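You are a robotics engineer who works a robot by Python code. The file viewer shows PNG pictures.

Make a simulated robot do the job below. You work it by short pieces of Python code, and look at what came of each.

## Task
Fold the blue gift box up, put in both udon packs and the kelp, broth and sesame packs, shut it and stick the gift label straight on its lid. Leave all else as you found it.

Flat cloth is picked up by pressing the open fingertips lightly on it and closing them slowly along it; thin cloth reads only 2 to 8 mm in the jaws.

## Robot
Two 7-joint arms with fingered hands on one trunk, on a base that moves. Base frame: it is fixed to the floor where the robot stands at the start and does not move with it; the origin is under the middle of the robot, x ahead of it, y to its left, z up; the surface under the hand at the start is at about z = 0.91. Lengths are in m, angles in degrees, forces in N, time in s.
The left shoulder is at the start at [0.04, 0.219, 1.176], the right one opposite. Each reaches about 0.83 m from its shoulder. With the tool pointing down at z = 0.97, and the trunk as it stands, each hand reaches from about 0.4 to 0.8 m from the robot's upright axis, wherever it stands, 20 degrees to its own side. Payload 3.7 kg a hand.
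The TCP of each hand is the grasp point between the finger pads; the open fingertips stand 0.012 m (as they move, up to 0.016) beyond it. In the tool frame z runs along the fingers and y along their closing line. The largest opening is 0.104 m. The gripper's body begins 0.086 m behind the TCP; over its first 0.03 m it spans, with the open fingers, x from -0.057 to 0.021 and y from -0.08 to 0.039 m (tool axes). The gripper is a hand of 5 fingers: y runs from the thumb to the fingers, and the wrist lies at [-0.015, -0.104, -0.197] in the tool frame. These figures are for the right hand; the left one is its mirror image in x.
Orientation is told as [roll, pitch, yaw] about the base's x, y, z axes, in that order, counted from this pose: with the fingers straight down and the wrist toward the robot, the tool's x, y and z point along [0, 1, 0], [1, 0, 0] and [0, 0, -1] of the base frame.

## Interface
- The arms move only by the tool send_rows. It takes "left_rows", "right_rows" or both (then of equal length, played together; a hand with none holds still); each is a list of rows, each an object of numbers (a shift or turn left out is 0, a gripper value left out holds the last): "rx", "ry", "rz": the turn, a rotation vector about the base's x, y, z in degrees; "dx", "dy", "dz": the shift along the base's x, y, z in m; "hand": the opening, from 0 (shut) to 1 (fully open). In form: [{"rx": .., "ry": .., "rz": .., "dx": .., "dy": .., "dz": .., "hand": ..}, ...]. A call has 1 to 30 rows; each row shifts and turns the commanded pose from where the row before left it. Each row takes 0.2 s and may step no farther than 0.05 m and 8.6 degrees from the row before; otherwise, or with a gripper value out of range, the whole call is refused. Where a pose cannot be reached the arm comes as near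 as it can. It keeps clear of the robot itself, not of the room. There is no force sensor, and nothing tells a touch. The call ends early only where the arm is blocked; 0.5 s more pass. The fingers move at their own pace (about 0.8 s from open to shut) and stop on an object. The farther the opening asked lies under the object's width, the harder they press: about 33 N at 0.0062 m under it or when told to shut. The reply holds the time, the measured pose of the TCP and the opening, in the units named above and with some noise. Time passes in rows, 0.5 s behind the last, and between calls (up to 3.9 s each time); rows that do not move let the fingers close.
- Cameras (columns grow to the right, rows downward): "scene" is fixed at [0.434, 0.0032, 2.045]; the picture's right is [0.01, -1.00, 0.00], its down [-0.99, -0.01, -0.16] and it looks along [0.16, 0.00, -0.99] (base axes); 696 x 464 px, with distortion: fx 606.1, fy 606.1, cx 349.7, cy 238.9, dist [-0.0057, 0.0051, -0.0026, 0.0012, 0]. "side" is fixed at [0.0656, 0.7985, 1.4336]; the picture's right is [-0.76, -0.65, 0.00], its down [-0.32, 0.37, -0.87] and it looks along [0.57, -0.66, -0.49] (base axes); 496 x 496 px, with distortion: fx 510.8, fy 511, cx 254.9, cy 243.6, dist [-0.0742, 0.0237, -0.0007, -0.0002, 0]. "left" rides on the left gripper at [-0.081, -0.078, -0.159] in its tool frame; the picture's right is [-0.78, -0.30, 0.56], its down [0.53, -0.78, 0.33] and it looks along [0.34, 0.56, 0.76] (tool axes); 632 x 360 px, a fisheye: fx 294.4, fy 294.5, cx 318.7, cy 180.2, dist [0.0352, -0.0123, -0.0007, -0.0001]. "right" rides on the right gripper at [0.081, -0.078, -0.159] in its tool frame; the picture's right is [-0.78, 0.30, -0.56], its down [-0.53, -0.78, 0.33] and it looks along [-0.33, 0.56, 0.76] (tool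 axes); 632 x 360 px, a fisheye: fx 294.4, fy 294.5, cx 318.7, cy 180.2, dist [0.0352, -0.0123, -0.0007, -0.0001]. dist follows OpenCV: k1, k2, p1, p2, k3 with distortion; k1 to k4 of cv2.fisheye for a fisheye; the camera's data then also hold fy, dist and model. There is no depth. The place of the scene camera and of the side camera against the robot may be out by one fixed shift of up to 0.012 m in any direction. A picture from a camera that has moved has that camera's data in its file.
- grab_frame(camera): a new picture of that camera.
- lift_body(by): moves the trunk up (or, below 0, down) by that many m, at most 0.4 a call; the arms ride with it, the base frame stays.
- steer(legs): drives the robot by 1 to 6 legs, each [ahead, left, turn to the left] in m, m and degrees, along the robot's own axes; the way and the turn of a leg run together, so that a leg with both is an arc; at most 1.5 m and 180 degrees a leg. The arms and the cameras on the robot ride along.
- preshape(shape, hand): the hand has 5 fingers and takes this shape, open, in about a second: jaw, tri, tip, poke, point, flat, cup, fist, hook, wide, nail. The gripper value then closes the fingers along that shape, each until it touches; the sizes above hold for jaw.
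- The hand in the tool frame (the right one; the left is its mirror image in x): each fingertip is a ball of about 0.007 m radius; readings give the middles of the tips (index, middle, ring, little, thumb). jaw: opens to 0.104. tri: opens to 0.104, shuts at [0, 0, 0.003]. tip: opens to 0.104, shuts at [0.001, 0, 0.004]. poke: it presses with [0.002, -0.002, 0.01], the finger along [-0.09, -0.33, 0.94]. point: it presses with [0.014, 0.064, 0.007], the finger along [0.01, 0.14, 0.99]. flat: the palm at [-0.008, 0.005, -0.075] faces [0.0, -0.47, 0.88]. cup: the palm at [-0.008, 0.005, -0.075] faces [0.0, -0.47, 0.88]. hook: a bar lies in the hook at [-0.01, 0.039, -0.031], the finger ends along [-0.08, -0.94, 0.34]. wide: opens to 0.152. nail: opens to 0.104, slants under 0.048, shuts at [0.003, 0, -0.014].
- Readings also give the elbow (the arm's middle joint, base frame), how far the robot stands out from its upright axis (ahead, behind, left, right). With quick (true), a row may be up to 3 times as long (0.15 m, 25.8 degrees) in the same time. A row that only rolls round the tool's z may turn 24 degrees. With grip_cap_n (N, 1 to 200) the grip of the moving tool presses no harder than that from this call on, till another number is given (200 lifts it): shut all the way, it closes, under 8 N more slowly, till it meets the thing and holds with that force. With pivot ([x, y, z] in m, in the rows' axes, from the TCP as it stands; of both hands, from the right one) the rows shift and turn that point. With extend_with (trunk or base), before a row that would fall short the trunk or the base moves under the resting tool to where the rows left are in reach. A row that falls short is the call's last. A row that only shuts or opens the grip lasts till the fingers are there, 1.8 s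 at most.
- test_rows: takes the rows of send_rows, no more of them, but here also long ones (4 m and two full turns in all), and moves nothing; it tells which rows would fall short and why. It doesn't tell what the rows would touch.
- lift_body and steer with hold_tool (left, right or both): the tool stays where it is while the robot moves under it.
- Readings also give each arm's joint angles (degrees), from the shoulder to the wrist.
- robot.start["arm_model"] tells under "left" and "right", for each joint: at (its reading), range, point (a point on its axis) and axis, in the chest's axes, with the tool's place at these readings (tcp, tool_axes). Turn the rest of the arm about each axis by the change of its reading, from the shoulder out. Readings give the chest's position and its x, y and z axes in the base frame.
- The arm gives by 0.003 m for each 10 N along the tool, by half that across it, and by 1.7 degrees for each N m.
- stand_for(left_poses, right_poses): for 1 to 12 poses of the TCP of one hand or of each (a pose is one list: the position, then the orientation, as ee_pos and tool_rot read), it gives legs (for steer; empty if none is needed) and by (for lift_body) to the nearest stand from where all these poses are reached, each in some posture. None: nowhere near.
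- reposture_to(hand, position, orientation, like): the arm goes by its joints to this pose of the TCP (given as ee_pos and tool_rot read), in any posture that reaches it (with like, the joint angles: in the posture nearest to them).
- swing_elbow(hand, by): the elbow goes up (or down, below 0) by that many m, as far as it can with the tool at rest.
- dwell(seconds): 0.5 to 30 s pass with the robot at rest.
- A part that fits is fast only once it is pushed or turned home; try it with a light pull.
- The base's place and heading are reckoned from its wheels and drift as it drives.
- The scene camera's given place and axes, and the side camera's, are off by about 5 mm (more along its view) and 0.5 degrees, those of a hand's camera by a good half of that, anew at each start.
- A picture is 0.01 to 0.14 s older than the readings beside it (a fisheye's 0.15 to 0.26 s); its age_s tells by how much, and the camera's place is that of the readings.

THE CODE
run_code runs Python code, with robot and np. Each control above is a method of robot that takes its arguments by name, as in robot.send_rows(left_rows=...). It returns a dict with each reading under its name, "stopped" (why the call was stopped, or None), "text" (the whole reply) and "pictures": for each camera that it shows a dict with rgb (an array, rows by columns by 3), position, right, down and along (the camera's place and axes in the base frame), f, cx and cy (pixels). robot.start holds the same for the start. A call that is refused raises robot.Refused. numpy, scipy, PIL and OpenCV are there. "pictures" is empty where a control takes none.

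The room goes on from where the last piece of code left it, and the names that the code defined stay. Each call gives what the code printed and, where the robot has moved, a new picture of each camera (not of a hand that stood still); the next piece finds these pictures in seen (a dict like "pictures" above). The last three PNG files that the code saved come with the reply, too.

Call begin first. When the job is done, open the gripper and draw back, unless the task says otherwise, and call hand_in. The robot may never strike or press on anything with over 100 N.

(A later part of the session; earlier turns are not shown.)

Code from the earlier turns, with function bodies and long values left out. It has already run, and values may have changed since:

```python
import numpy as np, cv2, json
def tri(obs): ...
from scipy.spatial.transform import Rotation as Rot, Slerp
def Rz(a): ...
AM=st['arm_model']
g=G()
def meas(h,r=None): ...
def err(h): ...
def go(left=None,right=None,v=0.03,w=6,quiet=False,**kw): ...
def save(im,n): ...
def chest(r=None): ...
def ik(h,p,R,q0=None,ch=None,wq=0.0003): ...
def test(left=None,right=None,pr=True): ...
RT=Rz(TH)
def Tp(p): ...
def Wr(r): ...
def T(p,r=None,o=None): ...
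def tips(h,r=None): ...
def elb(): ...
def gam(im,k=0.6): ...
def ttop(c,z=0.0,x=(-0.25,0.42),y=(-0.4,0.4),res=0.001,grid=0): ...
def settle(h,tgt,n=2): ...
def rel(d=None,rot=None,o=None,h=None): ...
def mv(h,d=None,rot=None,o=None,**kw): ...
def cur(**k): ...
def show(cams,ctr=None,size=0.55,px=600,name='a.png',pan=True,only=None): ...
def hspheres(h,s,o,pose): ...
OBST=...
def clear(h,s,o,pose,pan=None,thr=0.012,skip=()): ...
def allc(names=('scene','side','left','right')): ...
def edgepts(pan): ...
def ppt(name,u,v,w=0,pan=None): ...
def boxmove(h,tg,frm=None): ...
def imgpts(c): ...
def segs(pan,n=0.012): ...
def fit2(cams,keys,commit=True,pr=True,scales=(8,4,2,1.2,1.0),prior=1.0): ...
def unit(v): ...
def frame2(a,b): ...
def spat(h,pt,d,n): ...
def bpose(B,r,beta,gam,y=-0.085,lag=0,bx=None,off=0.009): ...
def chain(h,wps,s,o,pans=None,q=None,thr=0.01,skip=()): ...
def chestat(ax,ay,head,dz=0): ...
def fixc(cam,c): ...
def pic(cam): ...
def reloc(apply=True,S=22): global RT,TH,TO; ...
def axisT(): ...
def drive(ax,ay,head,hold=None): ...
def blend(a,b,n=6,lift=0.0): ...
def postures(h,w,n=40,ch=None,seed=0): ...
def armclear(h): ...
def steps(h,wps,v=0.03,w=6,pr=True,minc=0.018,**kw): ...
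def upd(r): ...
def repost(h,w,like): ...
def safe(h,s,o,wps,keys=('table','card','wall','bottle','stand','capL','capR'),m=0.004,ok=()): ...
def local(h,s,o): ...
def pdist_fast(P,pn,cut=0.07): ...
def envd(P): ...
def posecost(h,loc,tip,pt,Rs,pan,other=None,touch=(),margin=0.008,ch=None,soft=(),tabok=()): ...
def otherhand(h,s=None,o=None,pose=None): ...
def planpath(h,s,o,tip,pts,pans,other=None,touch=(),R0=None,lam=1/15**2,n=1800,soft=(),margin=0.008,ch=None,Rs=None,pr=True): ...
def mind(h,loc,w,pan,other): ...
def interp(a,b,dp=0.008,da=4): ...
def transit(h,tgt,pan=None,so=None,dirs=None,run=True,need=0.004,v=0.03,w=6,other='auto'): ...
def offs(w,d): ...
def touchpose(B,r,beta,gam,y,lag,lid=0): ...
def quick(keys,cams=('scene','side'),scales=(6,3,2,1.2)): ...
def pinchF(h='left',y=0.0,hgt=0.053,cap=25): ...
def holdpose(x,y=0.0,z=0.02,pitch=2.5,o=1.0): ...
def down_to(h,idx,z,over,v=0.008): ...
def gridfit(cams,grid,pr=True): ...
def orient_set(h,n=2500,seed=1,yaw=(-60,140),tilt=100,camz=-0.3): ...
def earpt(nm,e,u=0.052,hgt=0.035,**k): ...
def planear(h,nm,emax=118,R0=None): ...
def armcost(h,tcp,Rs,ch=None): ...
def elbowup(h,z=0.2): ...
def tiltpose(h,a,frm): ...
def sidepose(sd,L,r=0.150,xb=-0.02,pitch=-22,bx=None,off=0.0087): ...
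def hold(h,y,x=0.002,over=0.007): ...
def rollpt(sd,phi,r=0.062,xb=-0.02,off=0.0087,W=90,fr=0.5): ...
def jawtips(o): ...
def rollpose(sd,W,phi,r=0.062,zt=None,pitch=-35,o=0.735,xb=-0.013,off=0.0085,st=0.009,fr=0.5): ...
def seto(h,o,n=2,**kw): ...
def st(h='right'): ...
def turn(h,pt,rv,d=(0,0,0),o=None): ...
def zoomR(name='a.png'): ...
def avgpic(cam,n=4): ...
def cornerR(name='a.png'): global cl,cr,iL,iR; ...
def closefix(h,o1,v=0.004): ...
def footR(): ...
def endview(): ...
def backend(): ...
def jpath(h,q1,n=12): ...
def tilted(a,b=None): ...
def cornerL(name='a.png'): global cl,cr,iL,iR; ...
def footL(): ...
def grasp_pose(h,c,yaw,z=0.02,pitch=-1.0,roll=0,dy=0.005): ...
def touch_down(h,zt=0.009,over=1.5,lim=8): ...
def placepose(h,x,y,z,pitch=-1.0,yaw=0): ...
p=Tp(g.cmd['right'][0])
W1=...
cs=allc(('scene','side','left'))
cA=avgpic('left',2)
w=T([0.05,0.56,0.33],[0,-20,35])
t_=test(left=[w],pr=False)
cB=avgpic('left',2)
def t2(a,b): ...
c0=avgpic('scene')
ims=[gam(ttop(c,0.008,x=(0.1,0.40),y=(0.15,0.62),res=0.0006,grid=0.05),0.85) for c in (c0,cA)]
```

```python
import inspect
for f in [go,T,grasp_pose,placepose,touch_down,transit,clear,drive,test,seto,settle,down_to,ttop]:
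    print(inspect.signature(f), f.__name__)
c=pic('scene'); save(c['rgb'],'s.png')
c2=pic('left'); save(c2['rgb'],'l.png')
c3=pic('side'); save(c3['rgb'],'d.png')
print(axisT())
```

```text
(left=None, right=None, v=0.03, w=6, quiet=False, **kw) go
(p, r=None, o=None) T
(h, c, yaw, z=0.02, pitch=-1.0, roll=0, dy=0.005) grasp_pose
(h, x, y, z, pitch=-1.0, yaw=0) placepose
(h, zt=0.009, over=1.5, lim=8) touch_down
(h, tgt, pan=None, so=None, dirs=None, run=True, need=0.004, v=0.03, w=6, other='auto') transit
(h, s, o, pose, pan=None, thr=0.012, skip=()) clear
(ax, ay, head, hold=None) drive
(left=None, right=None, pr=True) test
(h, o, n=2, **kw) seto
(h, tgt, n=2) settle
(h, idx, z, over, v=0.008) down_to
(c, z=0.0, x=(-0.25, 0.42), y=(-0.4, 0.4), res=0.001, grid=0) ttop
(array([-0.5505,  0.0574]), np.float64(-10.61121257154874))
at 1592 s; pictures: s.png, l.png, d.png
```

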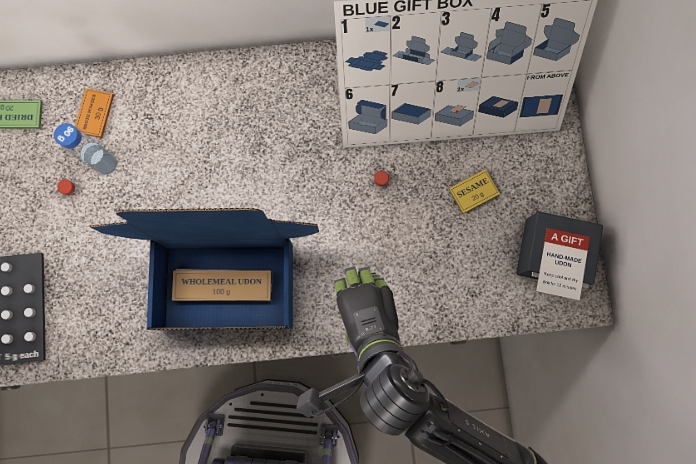

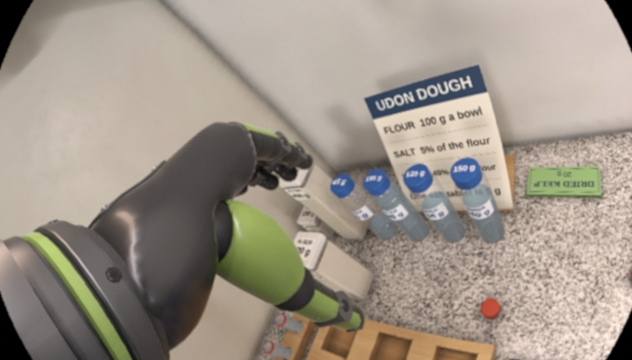

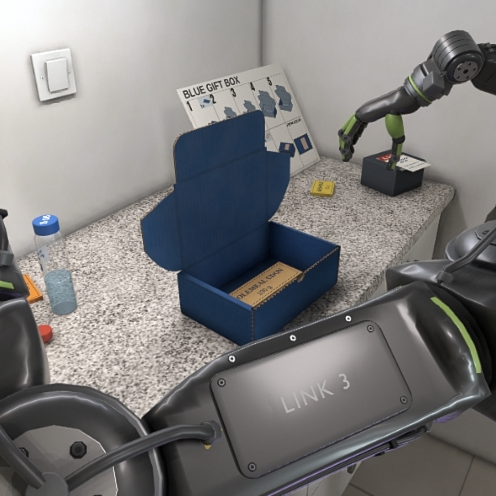

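```python
for i,y in enumerate([0.538,0.608,0.68,0.75]): OBST[f'bot{i}']=([0.225,y,0],[0.225,y,0.165],0.022)
OBST['card2']=([0.252,0.507,0.01],[0.346,0.507,0.227],0.005)
OBST['card2b']=([0.252,0.515,0.005],[0.374,0.515,0.005],0.012)
OBST['capL2']=([0.092,0.518,0],[0.092,0.518,0.008],0.017)
print(g.last['text'][:1500])
print(elb())
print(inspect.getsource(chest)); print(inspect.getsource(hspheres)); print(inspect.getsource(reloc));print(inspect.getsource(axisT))
KE=np.array([0.305,0.412]);BR=np.array([0.292,0.243])
print(clear('left','jaw',0.72,grasp_pose('left',KE,-3,0.015),cur(),thr=0.04))
for yw in [-106,-90,-16,74,60]:
    print(yw,clear('left','jaw',0.72,grasp_pose('left',BR,yw,0.015),cur(),thr=0.04), clear('right','jaw',0.72,grasp_pose('right',BR,yw,0.015),cur(),thr=0.04))
```

```text
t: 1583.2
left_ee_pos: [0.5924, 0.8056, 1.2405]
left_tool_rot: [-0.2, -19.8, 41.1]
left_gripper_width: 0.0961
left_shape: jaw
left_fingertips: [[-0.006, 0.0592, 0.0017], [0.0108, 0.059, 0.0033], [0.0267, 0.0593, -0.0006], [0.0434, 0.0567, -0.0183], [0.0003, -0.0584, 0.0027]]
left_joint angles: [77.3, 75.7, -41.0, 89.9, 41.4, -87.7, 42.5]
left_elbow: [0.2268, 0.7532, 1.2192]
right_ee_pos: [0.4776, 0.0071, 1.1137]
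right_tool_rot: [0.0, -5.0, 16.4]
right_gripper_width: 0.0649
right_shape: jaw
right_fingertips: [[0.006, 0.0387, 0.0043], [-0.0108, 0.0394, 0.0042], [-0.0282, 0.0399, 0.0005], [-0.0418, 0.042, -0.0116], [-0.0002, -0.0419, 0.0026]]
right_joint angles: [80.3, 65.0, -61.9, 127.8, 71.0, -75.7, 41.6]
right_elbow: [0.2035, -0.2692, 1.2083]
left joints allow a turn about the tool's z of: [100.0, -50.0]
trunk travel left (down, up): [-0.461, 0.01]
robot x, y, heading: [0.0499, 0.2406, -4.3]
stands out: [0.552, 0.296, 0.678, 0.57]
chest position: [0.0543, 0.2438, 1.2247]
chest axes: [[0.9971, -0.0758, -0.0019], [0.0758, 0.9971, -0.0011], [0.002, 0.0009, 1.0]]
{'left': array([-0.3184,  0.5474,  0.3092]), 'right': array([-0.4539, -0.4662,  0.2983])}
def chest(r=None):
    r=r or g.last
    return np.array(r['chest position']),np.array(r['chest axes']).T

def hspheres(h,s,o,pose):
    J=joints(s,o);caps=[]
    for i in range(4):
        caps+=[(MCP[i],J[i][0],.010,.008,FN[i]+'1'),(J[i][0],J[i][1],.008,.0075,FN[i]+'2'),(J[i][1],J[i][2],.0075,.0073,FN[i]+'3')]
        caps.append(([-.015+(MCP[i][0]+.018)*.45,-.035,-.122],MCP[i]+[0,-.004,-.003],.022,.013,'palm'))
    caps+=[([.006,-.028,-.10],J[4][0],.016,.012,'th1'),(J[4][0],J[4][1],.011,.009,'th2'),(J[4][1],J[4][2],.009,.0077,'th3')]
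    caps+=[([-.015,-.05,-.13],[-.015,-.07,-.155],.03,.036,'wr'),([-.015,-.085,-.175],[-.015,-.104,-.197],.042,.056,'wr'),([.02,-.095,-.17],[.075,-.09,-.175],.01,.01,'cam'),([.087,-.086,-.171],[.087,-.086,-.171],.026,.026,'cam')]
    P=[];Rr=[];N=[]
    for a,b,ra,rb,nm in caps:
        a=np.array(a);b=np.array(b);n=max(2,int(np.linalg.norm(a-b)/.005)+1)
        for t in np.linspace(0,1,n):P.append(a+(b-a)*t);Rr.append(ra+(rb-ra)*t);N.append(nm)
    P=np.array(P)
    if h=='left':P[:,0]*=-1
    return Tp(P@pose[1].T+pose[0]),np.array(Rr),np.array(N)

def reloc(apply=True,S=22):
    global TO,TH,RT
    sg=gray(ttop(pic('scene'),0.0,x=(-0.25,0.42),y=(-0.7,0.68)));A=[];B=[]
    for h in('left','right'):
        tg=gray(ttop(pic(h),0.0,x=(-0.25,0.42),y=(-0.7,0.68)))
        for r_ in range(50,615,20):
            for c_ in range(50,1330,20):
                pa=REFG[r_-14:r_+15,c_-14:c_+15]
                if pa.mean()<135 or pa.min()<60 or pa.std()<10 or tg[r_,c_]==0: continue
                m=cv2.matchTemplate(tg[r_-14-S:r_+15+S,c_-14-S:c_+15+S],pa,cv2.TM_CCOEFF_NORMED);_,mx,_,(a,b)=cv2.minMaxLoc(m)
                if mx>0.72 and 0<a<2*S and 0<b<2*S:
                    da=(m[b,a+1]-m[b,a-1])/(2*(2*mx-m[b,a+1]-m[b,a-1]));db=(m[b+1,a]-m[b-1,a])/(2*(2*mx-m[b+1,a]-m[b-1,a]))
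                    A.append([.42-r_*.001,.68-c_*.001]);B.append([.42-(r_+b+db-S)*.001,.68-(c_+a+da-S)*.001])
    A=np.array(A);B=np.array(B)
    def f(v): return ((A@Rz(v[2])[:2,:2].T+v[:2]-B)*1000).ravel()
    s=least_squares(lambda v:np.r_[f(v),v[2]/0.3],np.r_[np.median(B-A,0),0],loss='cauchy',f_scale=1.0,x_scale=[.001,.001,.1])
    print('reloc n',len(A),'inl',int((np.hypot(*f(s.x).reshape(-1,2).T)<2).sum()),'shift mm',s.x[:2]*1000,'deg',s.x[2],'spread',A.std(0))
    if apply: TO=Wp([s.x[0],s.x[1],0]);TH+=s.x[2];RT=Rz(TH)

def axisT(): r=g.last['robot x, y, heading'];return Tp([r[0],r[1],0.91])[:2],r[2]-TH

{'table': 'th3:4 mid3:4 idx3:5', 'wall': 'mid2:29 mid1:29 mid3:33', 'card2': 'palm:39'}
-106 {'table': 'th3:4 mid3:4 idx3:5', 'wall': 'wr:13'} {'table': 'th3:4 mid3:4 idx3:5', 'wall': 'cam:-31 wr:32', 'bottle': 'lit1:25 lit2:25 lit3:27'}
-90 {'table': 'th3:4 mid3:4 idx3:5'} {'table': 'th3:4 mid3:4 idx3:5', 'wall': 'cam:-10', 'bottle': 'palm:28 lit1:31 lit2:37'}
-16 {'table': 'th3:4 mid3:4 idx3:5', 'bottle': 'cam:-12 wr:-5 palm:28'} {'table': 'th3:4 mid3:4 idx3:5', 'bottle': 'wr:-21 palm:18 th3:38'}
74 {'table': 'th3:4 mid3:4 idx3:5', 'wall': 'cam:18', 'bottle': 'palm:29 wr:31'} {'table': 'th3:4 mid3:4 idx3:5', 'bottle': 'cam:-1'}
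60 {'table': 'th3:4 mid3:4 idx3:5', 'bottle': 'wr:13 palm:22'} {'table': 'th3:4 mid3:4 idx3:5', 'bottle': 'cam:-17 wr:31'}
at 1592 s; pictures: none, as the robot has not moved
```

```python
go(right=T([-0.17,-0.22,0.26],[0,-5,10],None),left=T([0.0,0.52,0.36],[0,-15,25],None))
drive(-0.56,0.13,-22)
print(meas('left')[0],meas('right')[0])
drive(-0.56,0.20,-34)
print(meas('left')[0],meas('right')[0])
```

```text
left pos [0.548  0.7601 1.2709] rot [0.0, -14.9, 31.2] err mm [ 1.7 -0.9  0.9] [-0.1  0.1 -0.1] w 0.0961
right pos [0.4585 0.0057 1.1717] rot [0.0, -5.0, 16.4] err mm [-0.1 -1.1  1.7] [ 0.  -0.   0.1] w 0.0649
axis (array([-0.56  ,  0.1311]), np.float64(-22.11121257154874)) {'left': array([-0.2507,  0.5747,  0.3181]), 'right': array([-0.5632, -0.4035,  0.3184])}
[0.6234 0.724  1.2694] [0.3875 0.0008 1.1711]
axis (array([-0.5597,  0.1981]), np.float64(-33.71121257154874)) {'left': array([-0.1669,  0.5708,  0.3202]), 'right': array([-0.6758, -0.3201,  0.3203])}
[0.6863 0.6615 1.2686] [0.3073 0.0044 1.172 ]
at 1600 s; pictures: scene, right, left, side
```

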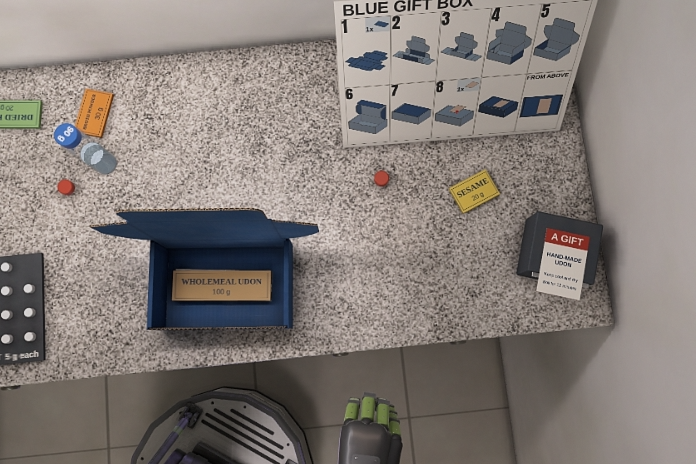

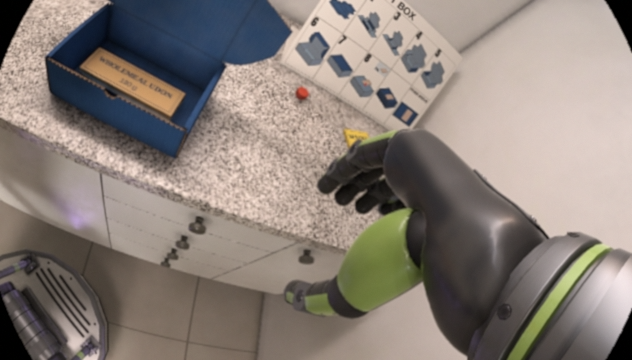

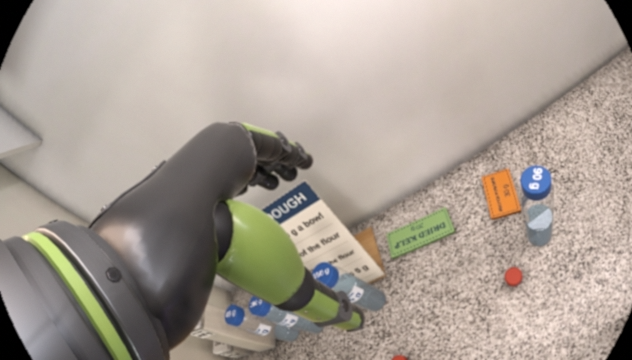

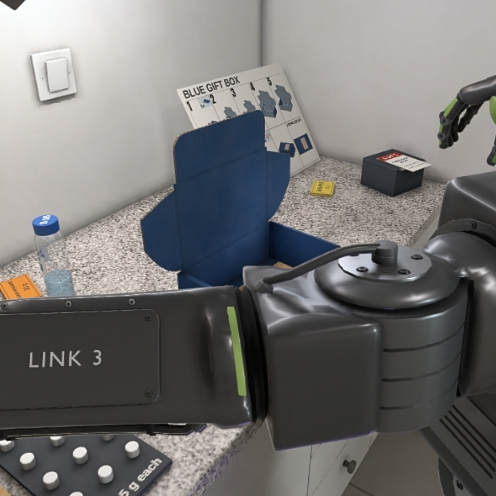

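```python
go(left=T([0.08,0.50,0.36],[0,-10,10],None))
drive(-0.545,0.26,-50)
print(Tp(g.last['left_ee_pos']),Tp(g.last['right_ee_pos']),g.last['stands out'])
reloc()
print(axisT())
```

```text
left pos [0.6281 0.752  1.2701] rot [-0.2, -9.9, 16.2] err mm [0.1 2.1 0.1] [-0.2  0.  -0.1] w 0.0961
axis (array([-0.5418,  0.2592]), np.float64(-50.21121257154874)) {'left': array([-0.1034,  0.5706,  0.3314]), 'right': array([-0.7975, -0.207 ,  0.3218])}
[0.1555 0.3713 0.3613] [-0.4272 -0.1958  0.2611] [0.494, 0.297, 0.683, 0.57]
reloc n 269 inl 179 shift mm [-0.4597 -2.5899] deg 0.3362277117453854 spread [0.1734 0.3082]
(array([-0.5398,  0.265 ]), np.float64(-50.54744028329412))
at 1609 s; pictures: scene, right, left, side
```

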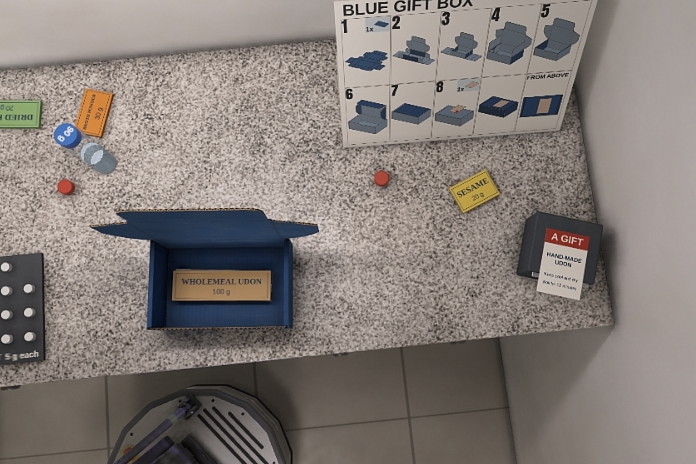

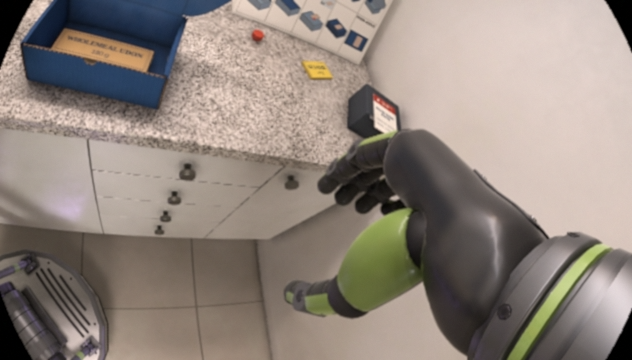

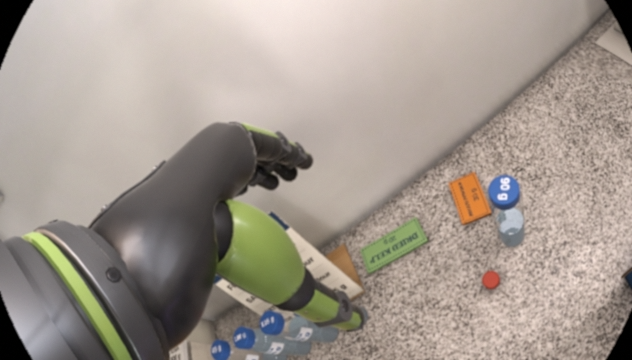

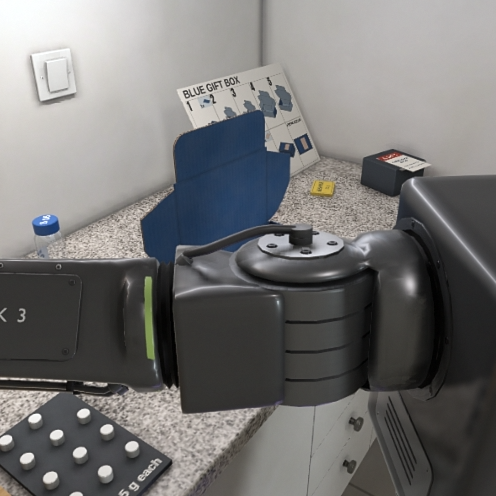

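```python
def rep(h,w,q0=None):
    q,e,pts=ik(h,w[0],w[1],q0);rng=np.array(AM[h]['range'],float)
    return q.round(0),round(e,4),'elbow',Tp(pts[3]).round(3),'wrist',Tp(pts[5]).round(3),'margin',np.minimum(q-rng[:,0],rng[:,1]-q).min().round(0)
print(AM['left']['range'])
gk=grasp_pose('left',KE,-3,0.008)
print(rep('left',gk))
test(left=[grasp_pose('left',[0.27,0.39],-3,0.2),grasp_pose('left',KE,-3,0.1),gk])
for yw,ro in[(-106,20),(-106,30),(-95,25),(-85,20),(-85,30)]:
    w=T([BR[0],BR[1],0.008],Rz(yw)@Rot.from_euler('x',-ro,degrees=True).as_matrix()@RT.T@Wr([0,0,0]))
    print(yw,ro,rep('left',w),clear('left','jaw',0.72,w,None,thr=0.04))
print(rep('left',placepose('left',0,0,0.04)))
```

```text
[[-66.0, 170.0], [-23.0, 147.0], [-147.0, 147.0], [2.0, 144.0], [-164.0, 164.0], [-115.0, 115.0], [-172.0, 172.0]]
(array([ 59.,  81., -76.,  57.,  74., -40.,  34.]), 0.0, 'elbow', array([-0.066,  0.528,  0.283]), 'wrist', array([0.198, 0.428, 0.203]), 'margin', np.float64(55.0))
every row is in reach
left fingertips at the last pose, as now bent (base frame): [[0.917, 0.68, 0.917], [0.915, 0.696, 0.915], [0.915, 0.713, 0.919], [0.911, 0.728, 0.938], [0.798, 0.678, 0.915]]
-106 20 (array([ 71.,  52., -45.,  19.,  91., -94., -86.]), 0.1085, 'elbow', array([-0.03 ,  0.344,  0.281]), 'wrist', array([0.26 , 0.33 , 0.239]), 'margin', np.float64(17.0)) {'table': 'ring3:-9 mid3:-7 th3:-2', 'wall': 'wr:-55 palm:11 lit1:33'}
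-106 30 (array([ 76.,  47., -58.,   3., 101., -88., -90.]), 0.121, 'elbow', array([-0.032,  0.344,  0.27 ]), 'wrist', array([0.258, 0.335, 0.222]), 'margin', np.float64(1.0)) {'table': 'ring3:-13 mid3:-8 lit3:-7', 'wall': 'wr:-84 palm:-5 cam:7'}
-95 25 (array([ 70.,  53., -43.,  18.,  94., -92., -75.]), 0.1093, 'elbow', array([-0.03 ,  0.35 ,  0.278]), 'wrist', array([0.26 , 0.344, 0.232]), 'margin', np.float64(16.0)) {'table': 'ring3:-11 mid3:-7 lit3:-3', 'wall': 'wr:-54 palm:7 lit1:20'}
-85 20 (array([ 67.,  54., -45.,  19., 100., -83., -70.]), 0.0809, 'elbow', array([-0.031,  0.357,  0.269]), 'wrist', array([0.258, 0.352, 0.219]), 'margin', np.float64(17.0)) {'table': 'ring3:-9 mid3:-7 th3:-2', 'wall': 'wr:-20 palm:19 lit1:22'}
-85 30 (array([ 67.,  54., -41.,  18.,  98., -90., -65.]), 0.1083, 'elbow', array([-0.03 ,  0.357,  0.273]), 'wrist', array([0.259, 0.358, 0.223]), 'margin', np.float64(16.0)) {'table': 'ring3:-13 mid3:-8 lit3:-7', 'wall': 'wr:-50 palm:4 lit1:12'}
(array([  62.,   35.,  -70.,  108.,   32., -111.,  102.]), 0.0, 'elbow', array([-0.061,  0.297,  0.195]), 'wrist', array([-0.178,  0.031,  0.235]), 'margin', np.float64(4.0))
at 1611 s; pictures: scene, side
```

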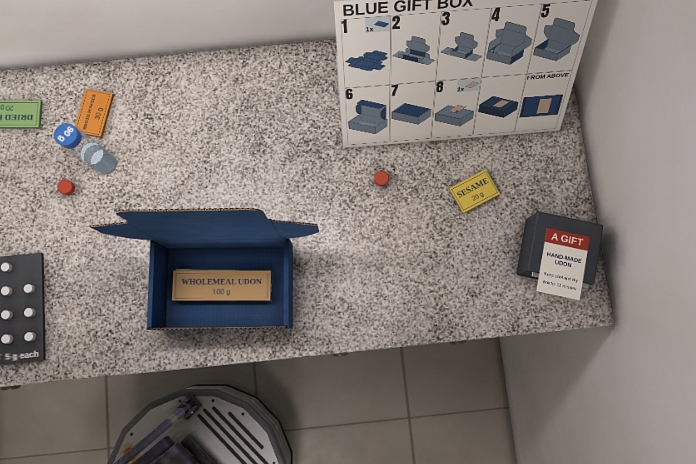

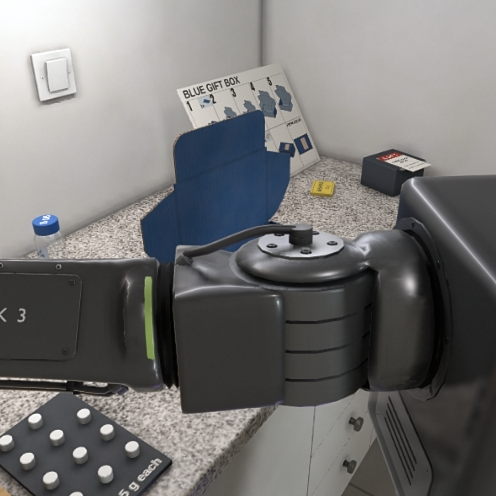

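```python
go(left=[grasp_pose('left',[0.26,0.39],-3,0.22),grasp_pose('left',[0.30,0.40],-3,0.09)])
seto('left',0.72)
c=avgpic('left',3)
im=ttop(c,0.006,x=(0.17,0.41),y=(0.15,0.55),res=0.0004,grid=0.05);save(im,'a.png')
print(elb(),armclear('left'),g.last['left_joint angles'])
```

```text
left pos [0.8541 0.669  1.0009] rot [0.2, -0.8, 3.5] err mm [-1.1  0.5  0.9] [ 0.2  0.2 -0.1] w 0.0961
{'left': array([-0.0735,  0.5407,  0.2976]), 'right': array([-0.8004, -0.1986,  0.3199])} (np.float64(0.229), np.float64(1.022)) [53.9, 84.5, -54.2, 64.3, 67.6, -55.0, 32.6]
at 1618 s; pictures: scene, left, side, a.png
```

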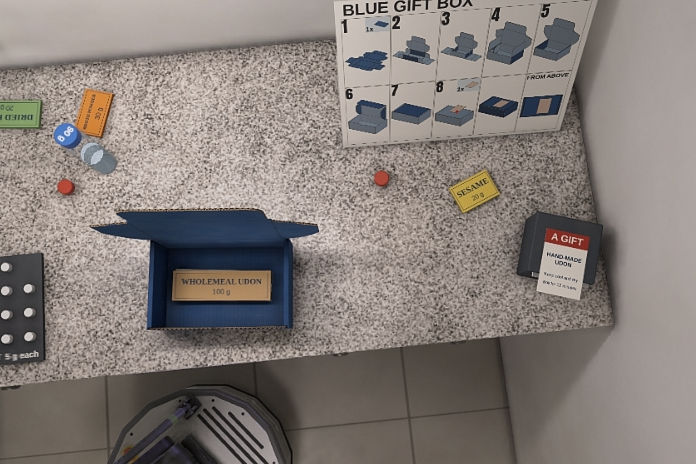

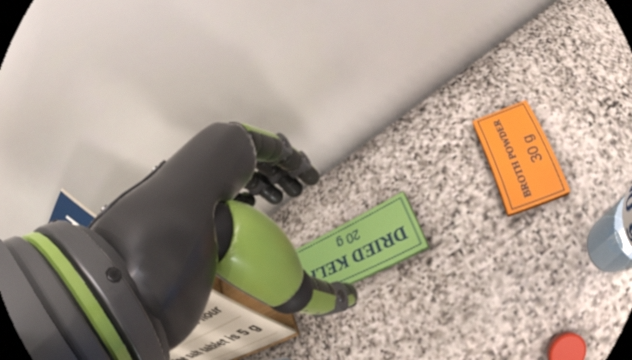

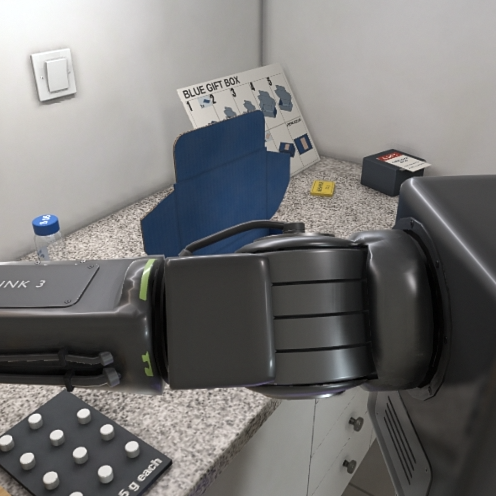

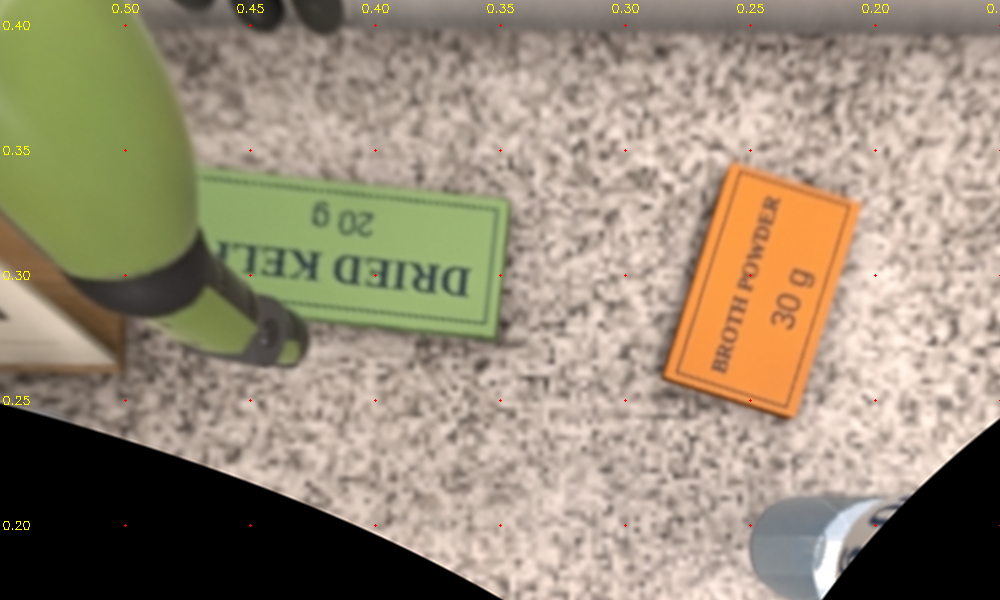

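```python
KE=np.array([0.3085,0.4137])
gp=grasp_pose('left',KE,-5.3,0.018)
go(left=[grasp_pose('left',KE,-5.3,0.05),gp],v=0.02);settle('left',gp)
print(tips('left').round(4))
c=avgpic('left',3);save(cv2.resize(c['rgb'][110:360,200:500],None,fx=3,fy=3,interpolation=cv2.INTER_CUBIC),'a.png')
```

```text
left pos [0.8615 0.6831 0.9294] rot [0.2, -1.0, 1.3] err mm [-0.4 -0.   1.4] [ 0.2  0.  -0. ] w 0.0755
[[0.3506 0.3994 0.0129]
 [0.353  0.4158 0.0125]
 [0.356  0.4317 0.0167]
 [0.3577 0.4477 0.0306]
 [0.2626 0.4133 0.013 ]]
at 1621 s; pictures: scene, left, side, a.png
```

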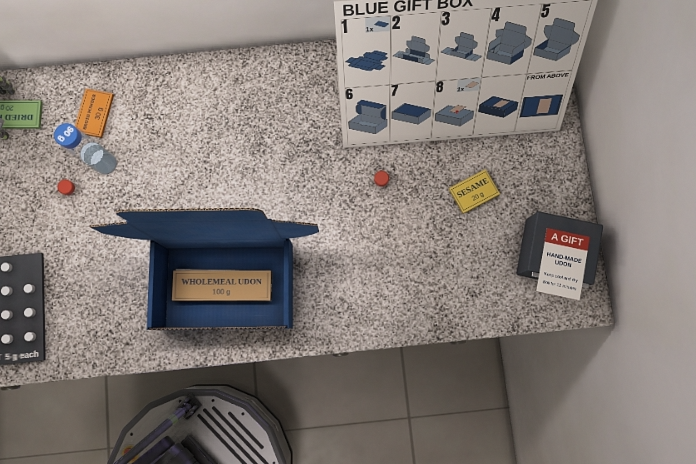

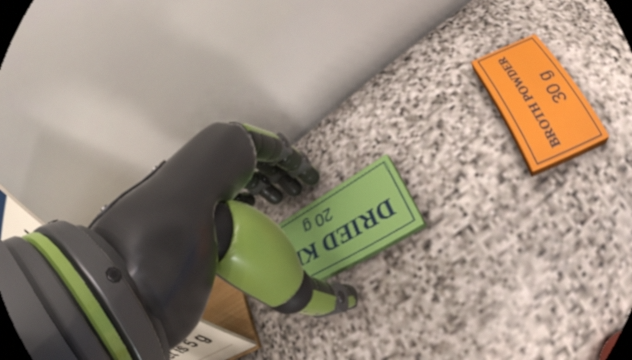

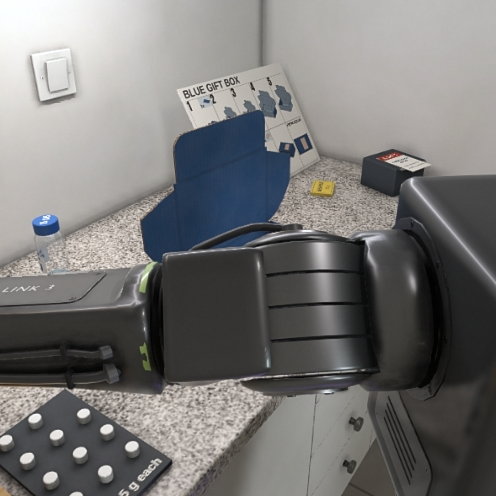

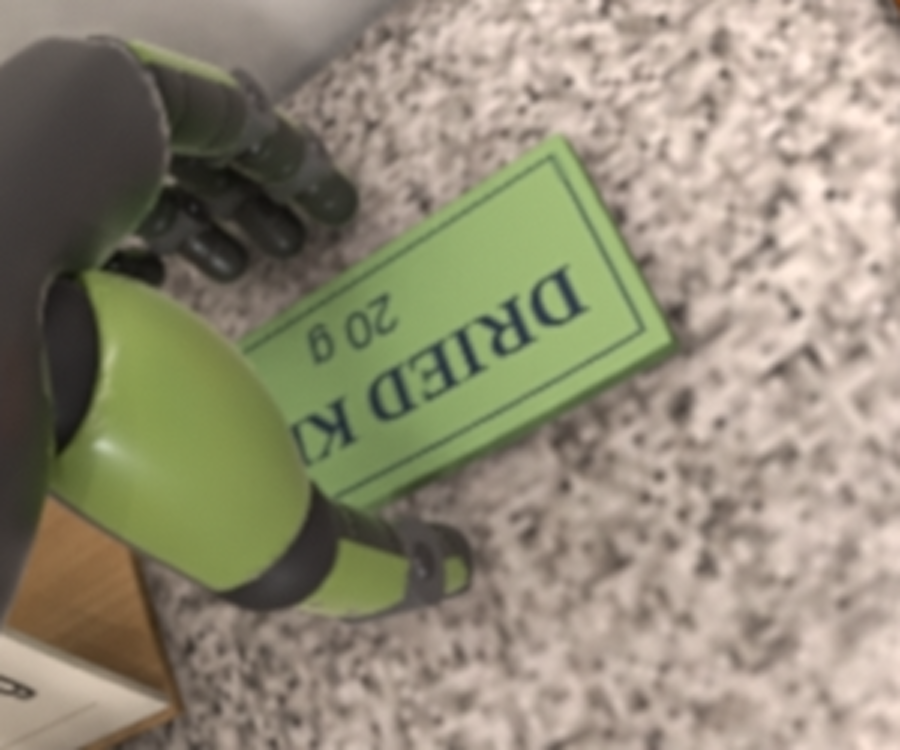

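```python
touch_down('left')
mv('left',[0,0,0.001],quiet=True)
seto('left',0.3,n=6,grip_cap_n=12)
print(g.last['left_gripper_width'],tips('left').round(4))
mv('left',[0,0,0.02],v=0.008);mv('left',[0,0,0.04],v=0.015)
print(tips('left').round(4))
```

```text
[0.0136 0.0132 0.0139] 2.3
[0.0117 0.0113 0.012 ] 1.9
[0.0093 0.0089 0.0096] 1.0
[0.0087 0.0083 0.0085] 1.9
[0.0086 0.0082 0.0079] 3.3
0.0467 [[0.3351 0.401  0.0091]
 [0.3373 0.419  0.0095]
 [0.3379 0.4356 0.0112]
 [0.3361 0.4511 0.0245]
 [0.2714 0.4137 0.0092]]
left pos [0.861  0.6836 0.9404] rot [-0.4, -0.8, 1.4] err mm [-2.1  0.3  0.1] [-0.   0.2 -0. ] w 0.0468
left pos [0.8618 0.6844 0.9822] rot [-0.4, -0.8, 1.4] err mm [-1.3  1.1  1.9] [-0.   0.2 -0. ] w 0.0465
[[0.336  0.4007 0.0689]
 [0.3381 0.4187 0.0693]
 [0.3387 0.4352 0.0711]
 [0.3369 0.4507 0.0843]
 [0.2731 0.4129 0.0693]]
at 1628 s; pictures: scene, left, side
```

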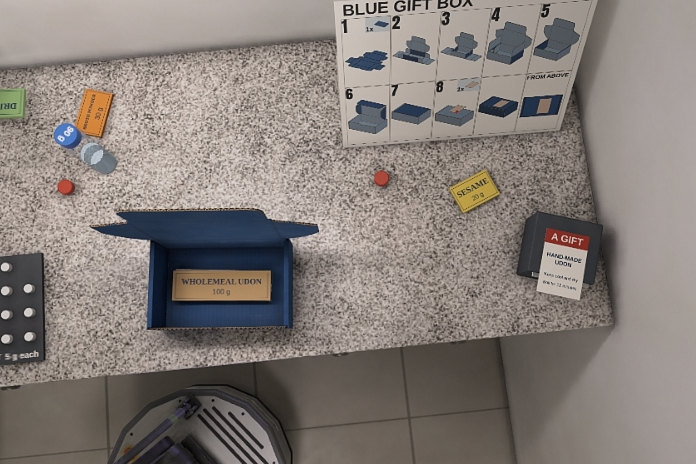

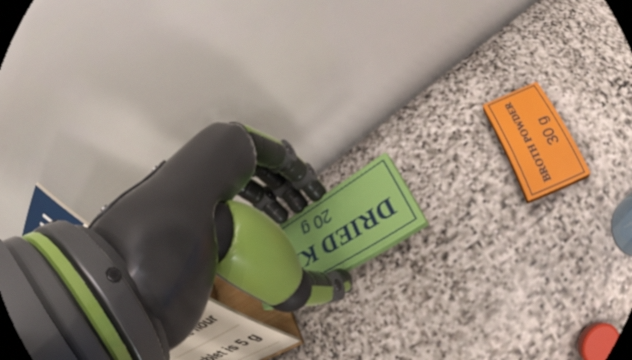

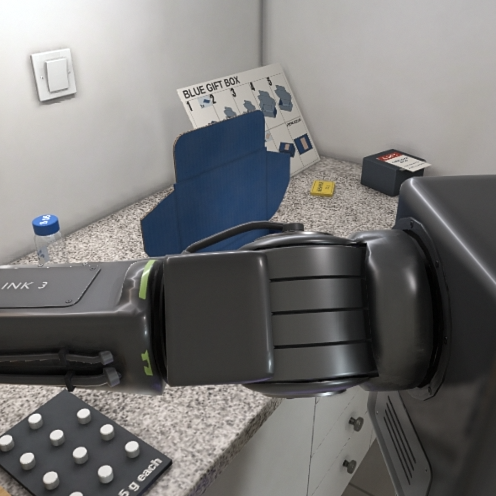

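```python
go(left=T([0.22,0.40,0.22],[0,-1,-5.3],None))
pp=placepose('left',-0.002,0,0.035)
P=postures('left',pp,30)
for q,E,m in P[::3]: print(q.round(0),E.round(3),round(m))
path=[T([0.12,0.33,0.24],[0,-1,-20],None),T([0.0,0.28,0.24],[0,-1,-30],None),T([-0.10,0.20,0.20],[0,-1,-30],None),T([-0.11,0.08,0.18],[0,-1,-20],None),placepose('left',-0.015,0,0.14),pp]
test(left=path)
q=None
for w in path:
    r=rep('left',w,q);q=r[0];print(r,clear('left','jaw',0.5,w,cur(),thr=0.03))
```

```text
left pos [0.7744 0.6652 1.1308] rot [0.3, -1.1, 1.4] err mm [-1.1  0.9  0.8] [ 0.3 -0.1  0.1] w 0.0463
[  28.   -1.  -17.  108.  -28. -113.   46.] [-0.247  0.244  0.039] 2
[  25.  -14.   -6.  108.  -42. -105.   33.] [-0.312  0.212  0.041] 9
[ 25. -22.  -0. 108. -49. -99.  27.] [-0.347  0.193  0.051] 1
[  57.   33.  -63.  108.   26. -114.   97.] [-0.073  0.297  0.166] 1
[  59.   34.  -66.  108.   29. -113.  100.] [-0.068  0.297  0.176] 2
[  59.   34.  -66.  108.   29. -113.  100.] [-0.068  0.297  0.177] 2
[  63.   35.  -71.  108.   32. -111.  103.] [-0.061  0.297  0.193] 4
[  68.   37.  -78.  108.   37. -108.  108.] [-0.053  0.295  0.216] 7
[  88.   36. -103.  108.   51.  -96.  120.] [-0.042  0.282  0.296] 19
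left hand would fall short: row 3, 4 (row 3: joint 4 at its end (1 is at the shoulder); short by 0.044 m and 0.0 degrees; another posture of the arm reaches the last pose; with extend_with the robot looks for a place from which the rows are in reach)
left fingertips at the last pose, as now bent (base frame): [[0.557, 0.236, 0.942], [0.558, 0.253, 0.942], [0.555, 0.269, 0.945], [0.551, 0.284, 0.958], [0.493, 0.24, 0.941]]
(array([ 59., 105., -41., 109.,  79., -75.,  39.]), 0.0001, 'elbow', array([-0.137,  0.614,  0.357]), 'wrist', array([0.024, 0.381, 0.435]), 'margin', np.float64(35.0)) {}
(array([ 62., 108., -38., 131.,  84., -78.,  50.]), 0.0001, 'elbow', array([-0.151,  0.624,  0.363]), 'wrist', array([-0.086,  0.347,  0.435]), 'margin', np.float64(13.0)) {}
(array([  61.,   72.,  -31.,  143.,   72., -112.,   76.]), 0.0139, 'elbow', array([-0.049,  0.488,  0.271]), 'wrist', array([-0.171,  0.256,  0.405]), 'margin', np.float64(1.0)) {}
(array([  88.,   50.,  -73.,  131.,   61., -114.,  100.]), 0.0, 'elbow', array([-0.028,  0.354,  0.307]), 'wrist', array([-0.206,  0.131,  0.375]), 'margin', np.float64(1.0)) {}
(array([  89.,   37.,  -84.,  111.,   56., -113.,  111.]), 0.0, 'elbow', array([-0.042,  0.282,  0.306]), 'wrist', array([-0.193,  0.032,  0.335]), 'margin', np.float64(2.0)) {}
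(array([  79.,   37.,  -91.,  108.,   45., -102.,  115.]), 0.0, 'elbow', array([-0.044,  0.29 ,  0.258]), 'wrist', array([-0.18 ,  0.031,  0.23 ]), 'margin', np.float64(13.0)) {'base': 'th3:22 mid3:22 idx3:22', 'F': 'th2:19 th1:20 th3:21', 'B': 'mid2:17 mid1:17 ring1:23', 'lid': 'mid2:18 mid1:18 ring1:23', 'table': 'th3:24 mid3:24 idx3:24'}
at 1630 s; pictures: scene, left, side
```

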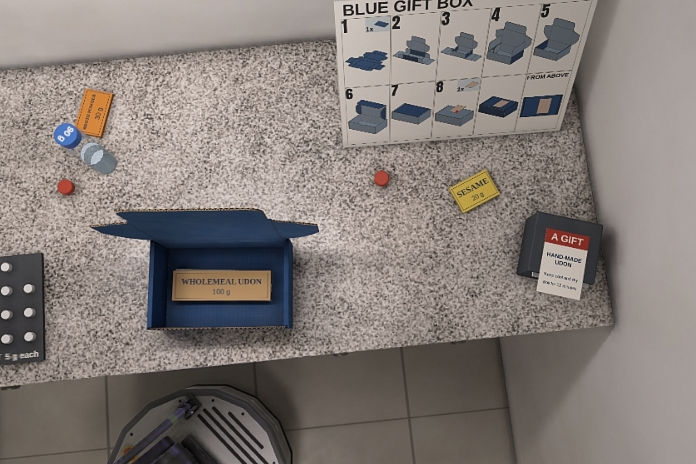

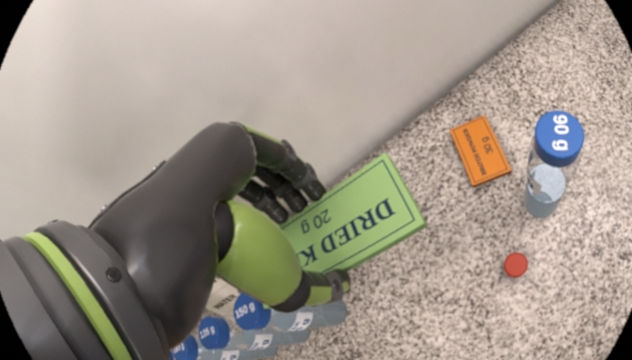

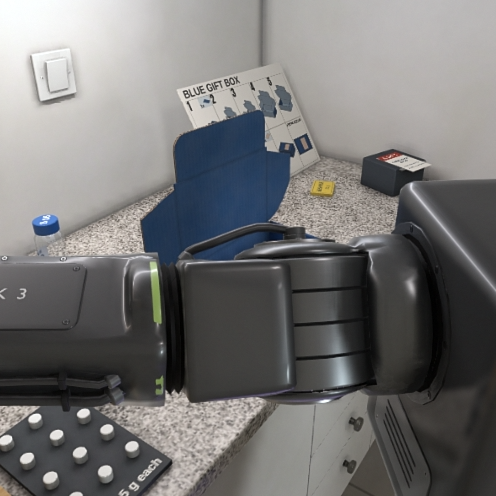

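```python
go(left=T([0.12,0.40,0.27],[0,-1,-20],None))
for s in[(-0.56,0.20,-34),(-0.56,0.13,-22),(-0.56,0.07,-10)]:
    drive(*s);print(Tp(g.last['left_ee_pos']),Tp(g.last['right_ee_pos']))
path=[T([-0.13,0.35,0.22],[0,-1,5],None),T([-0.125,0.15,0.17],[0,-1,-4],None),placepose('left',-0.03,0,0.16)]
test(left=path)
```

```text
left pos [0.6742 0.6516 1.1815] rot [0.4, -1.0, -13.1] err mm [-1.9 -1.1  1.5] [ 0.4 -0.1  0.3] w 0.0463
axis (array([-0.5616,  0.2048]), np.float64(-34.147440283294124)) {'left': array([-0.3225,  0.6596,  0.3677]), 'right': array([-0.6779, -0.3206,  0.3183])}
[0.0324 0.5168 0.2708] [-0.3242 -0.2056  0.2617]
axis (array([-0.5585,  0.1272]), np.float64(-21.747440283294125)) {'left': array([-0.4203,  0.6293,  0.3695]), 'right': array([-0.5616, -0.4045,  0.3197])}
[-0.0444  0.5629  0.2707] [-0.2407 -0.217   0.2616]
axis (array([-0.5634,  0.0723]), np.float64(-10.047440283294126)) {'left': array([-0.5312,  0.5949,  0.3674]), 'right': array([-0.4514, -0.4481,  0.3192])}
[-0.1469  0.6038  0.2695] [-0.1771 -0.2012  0.2629]
every row is in reach
left fingertips at the last pose, as now bent (base frame): [[0.531, 0.235, 1.068], [0.53, 0.251, 1.069], [0.526, 0.268, 1.072], [0.525, 0.283, 1.084], [0.467, 0.239, 1.067]]
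at 1637 s; pictures: scene, right, left, side
```

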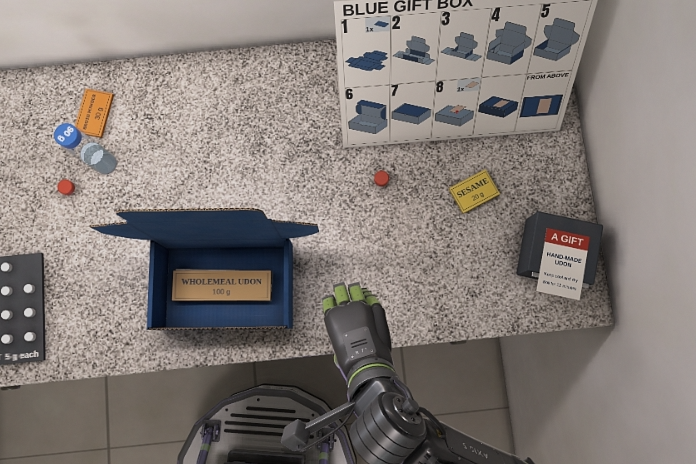

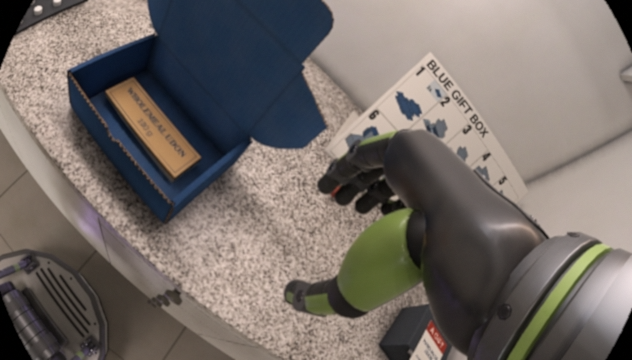

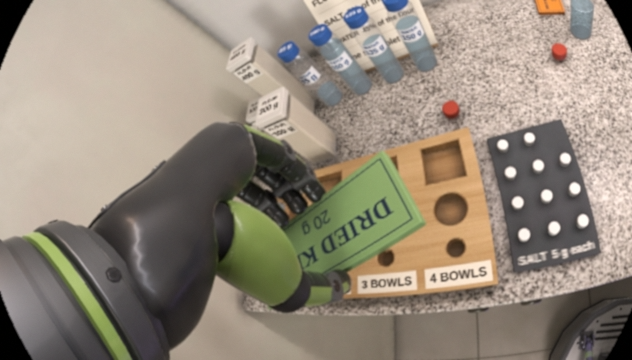

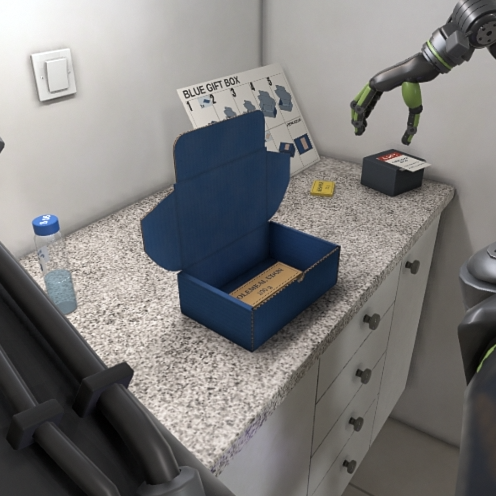

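```python
go(right=T([-0.15,-0.30,0.22],[0,-5,5],None))
reloc()
steps('left',[T([-0.13,0.35,0.22],[0,-1,5],None),T([-0.125,0.15,0.17],[0,-1,-4],None),placepose('left',-0.02,0,0.13)])
```

```text
right pos [ 0.4884 -0.0732  1.1293] rot [-0.1, -5.1, 11.9] err mm [-0.6  0.7 -0.7] [-0.1 -0.1  0.2] w 0.0649
reloc n 262 inl 128 shift mm [ 0.2075 -0.1941] deg 0.46153495530230326 spread [0.1485 0.308 ]
[ 62.  85. -36. 135.  73. -93.  60.] [-0.38  0.59  0.31] (np.float64(0.286), np.float64(0.932)) [ 2.  -1.3  1.4] [-0.1 -0.  -0.1]
[  82.   46.  -69.  134.   57. -104.   84.] [-0.21  0.45  0.29] (np.float64(0.221), np.float64(0.829)) [-0.4 -2.   0.5] [ 0.1 -0.1  0.1]
[  83.   20.  -80.  111.   48. -101.   89.] [-0.17  0.32  0.28] (np.float64(0.214), np.float64(0.69)) [ 1.4 -1.4  1.8] [ 0.3 -0.   0.2]
at 1647 s; pictures: scene, right, left, side
```

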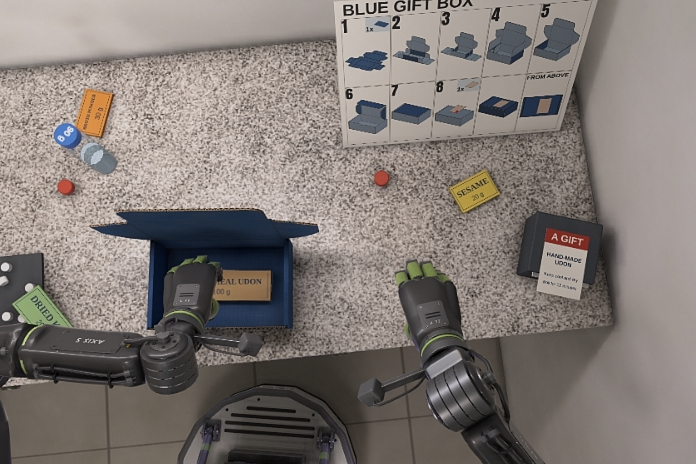

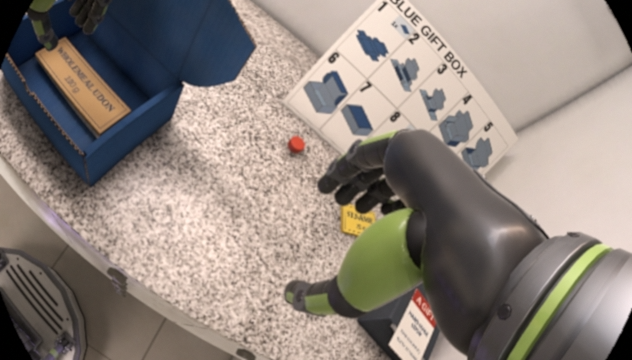

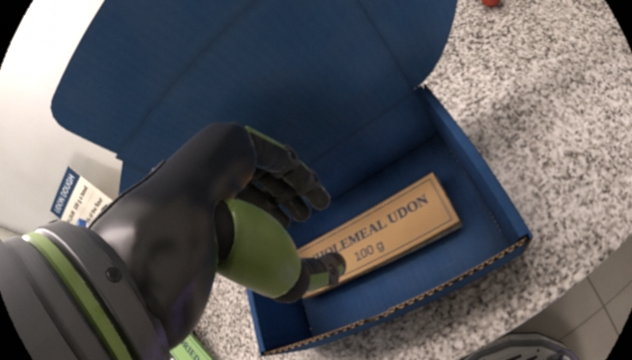

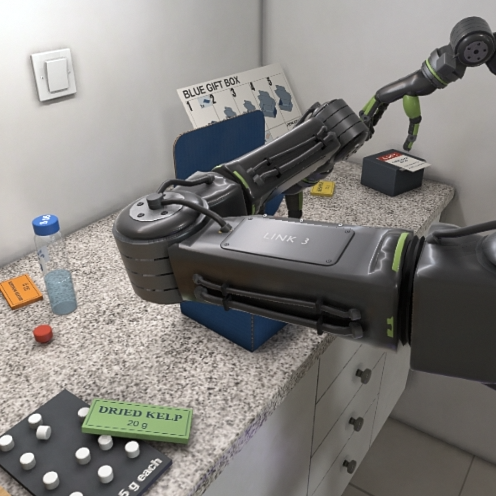

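```python
print(g.last['left_gripper_width'])
go(left=placepose('left',-0.04,0,0.17))
seto('left',1.0,grip_cap_n=200)
steps('left',[T([-0.125,0.20,0.2],[0,-1,0],None),T([-0.06,0.40,0.16],[0,-1,10],None),T([-0.03,0.50,0.14],[0,-1,20],None)])
c=avgpic('left',3);cs=avgpic('side',3);cc=avgpic('scene',3)
save(ttop(c,0.01,x=(-0.23,0.08),y=(0.22,0.56),res=0.0004,grid=0.05),'a.png')
save(cv2.resize(cs['rgb'][370:496,0:220],None,fx=4.5,fy=4.5,interpolation=cv2.INTER_CUBIC),'b.png')
```

```text
0.0293
left pos [0.4924 0.237  1.0806] rot [0.2, -1.2, 2.6] err mm [ 0.8 -1.   0.6] [ 0.2 -0.2  0.2] w 0.0293
[ 94.  57. -75. 135.  66. -99.  84.] [-0.25  0.5   0.33] (np.float64(0.271), np.float64(0.872)) [ 1.1 -1.3  1. ] [-0.3  0.2 -0.3]
[ 83.  86. -74. 122.  63. -76.  57.] [-0.39  0.59  0.32] (np.float64(0.282), np.float64(0.932)) [ 1.8 -1.7  1.8] [-0.1  0.2 -0.1]
[ 79.  90. -75. 108.  62. -69.  52.] [-0.4   0.6   0.32] (np.float64(0.271), np.float64(0.932)) [ 2.4 -0.6  1.5] [ 0.1 -0.2 -0.3]
at 1655 s; pictures: scene, left, side, a.png, b.png
```

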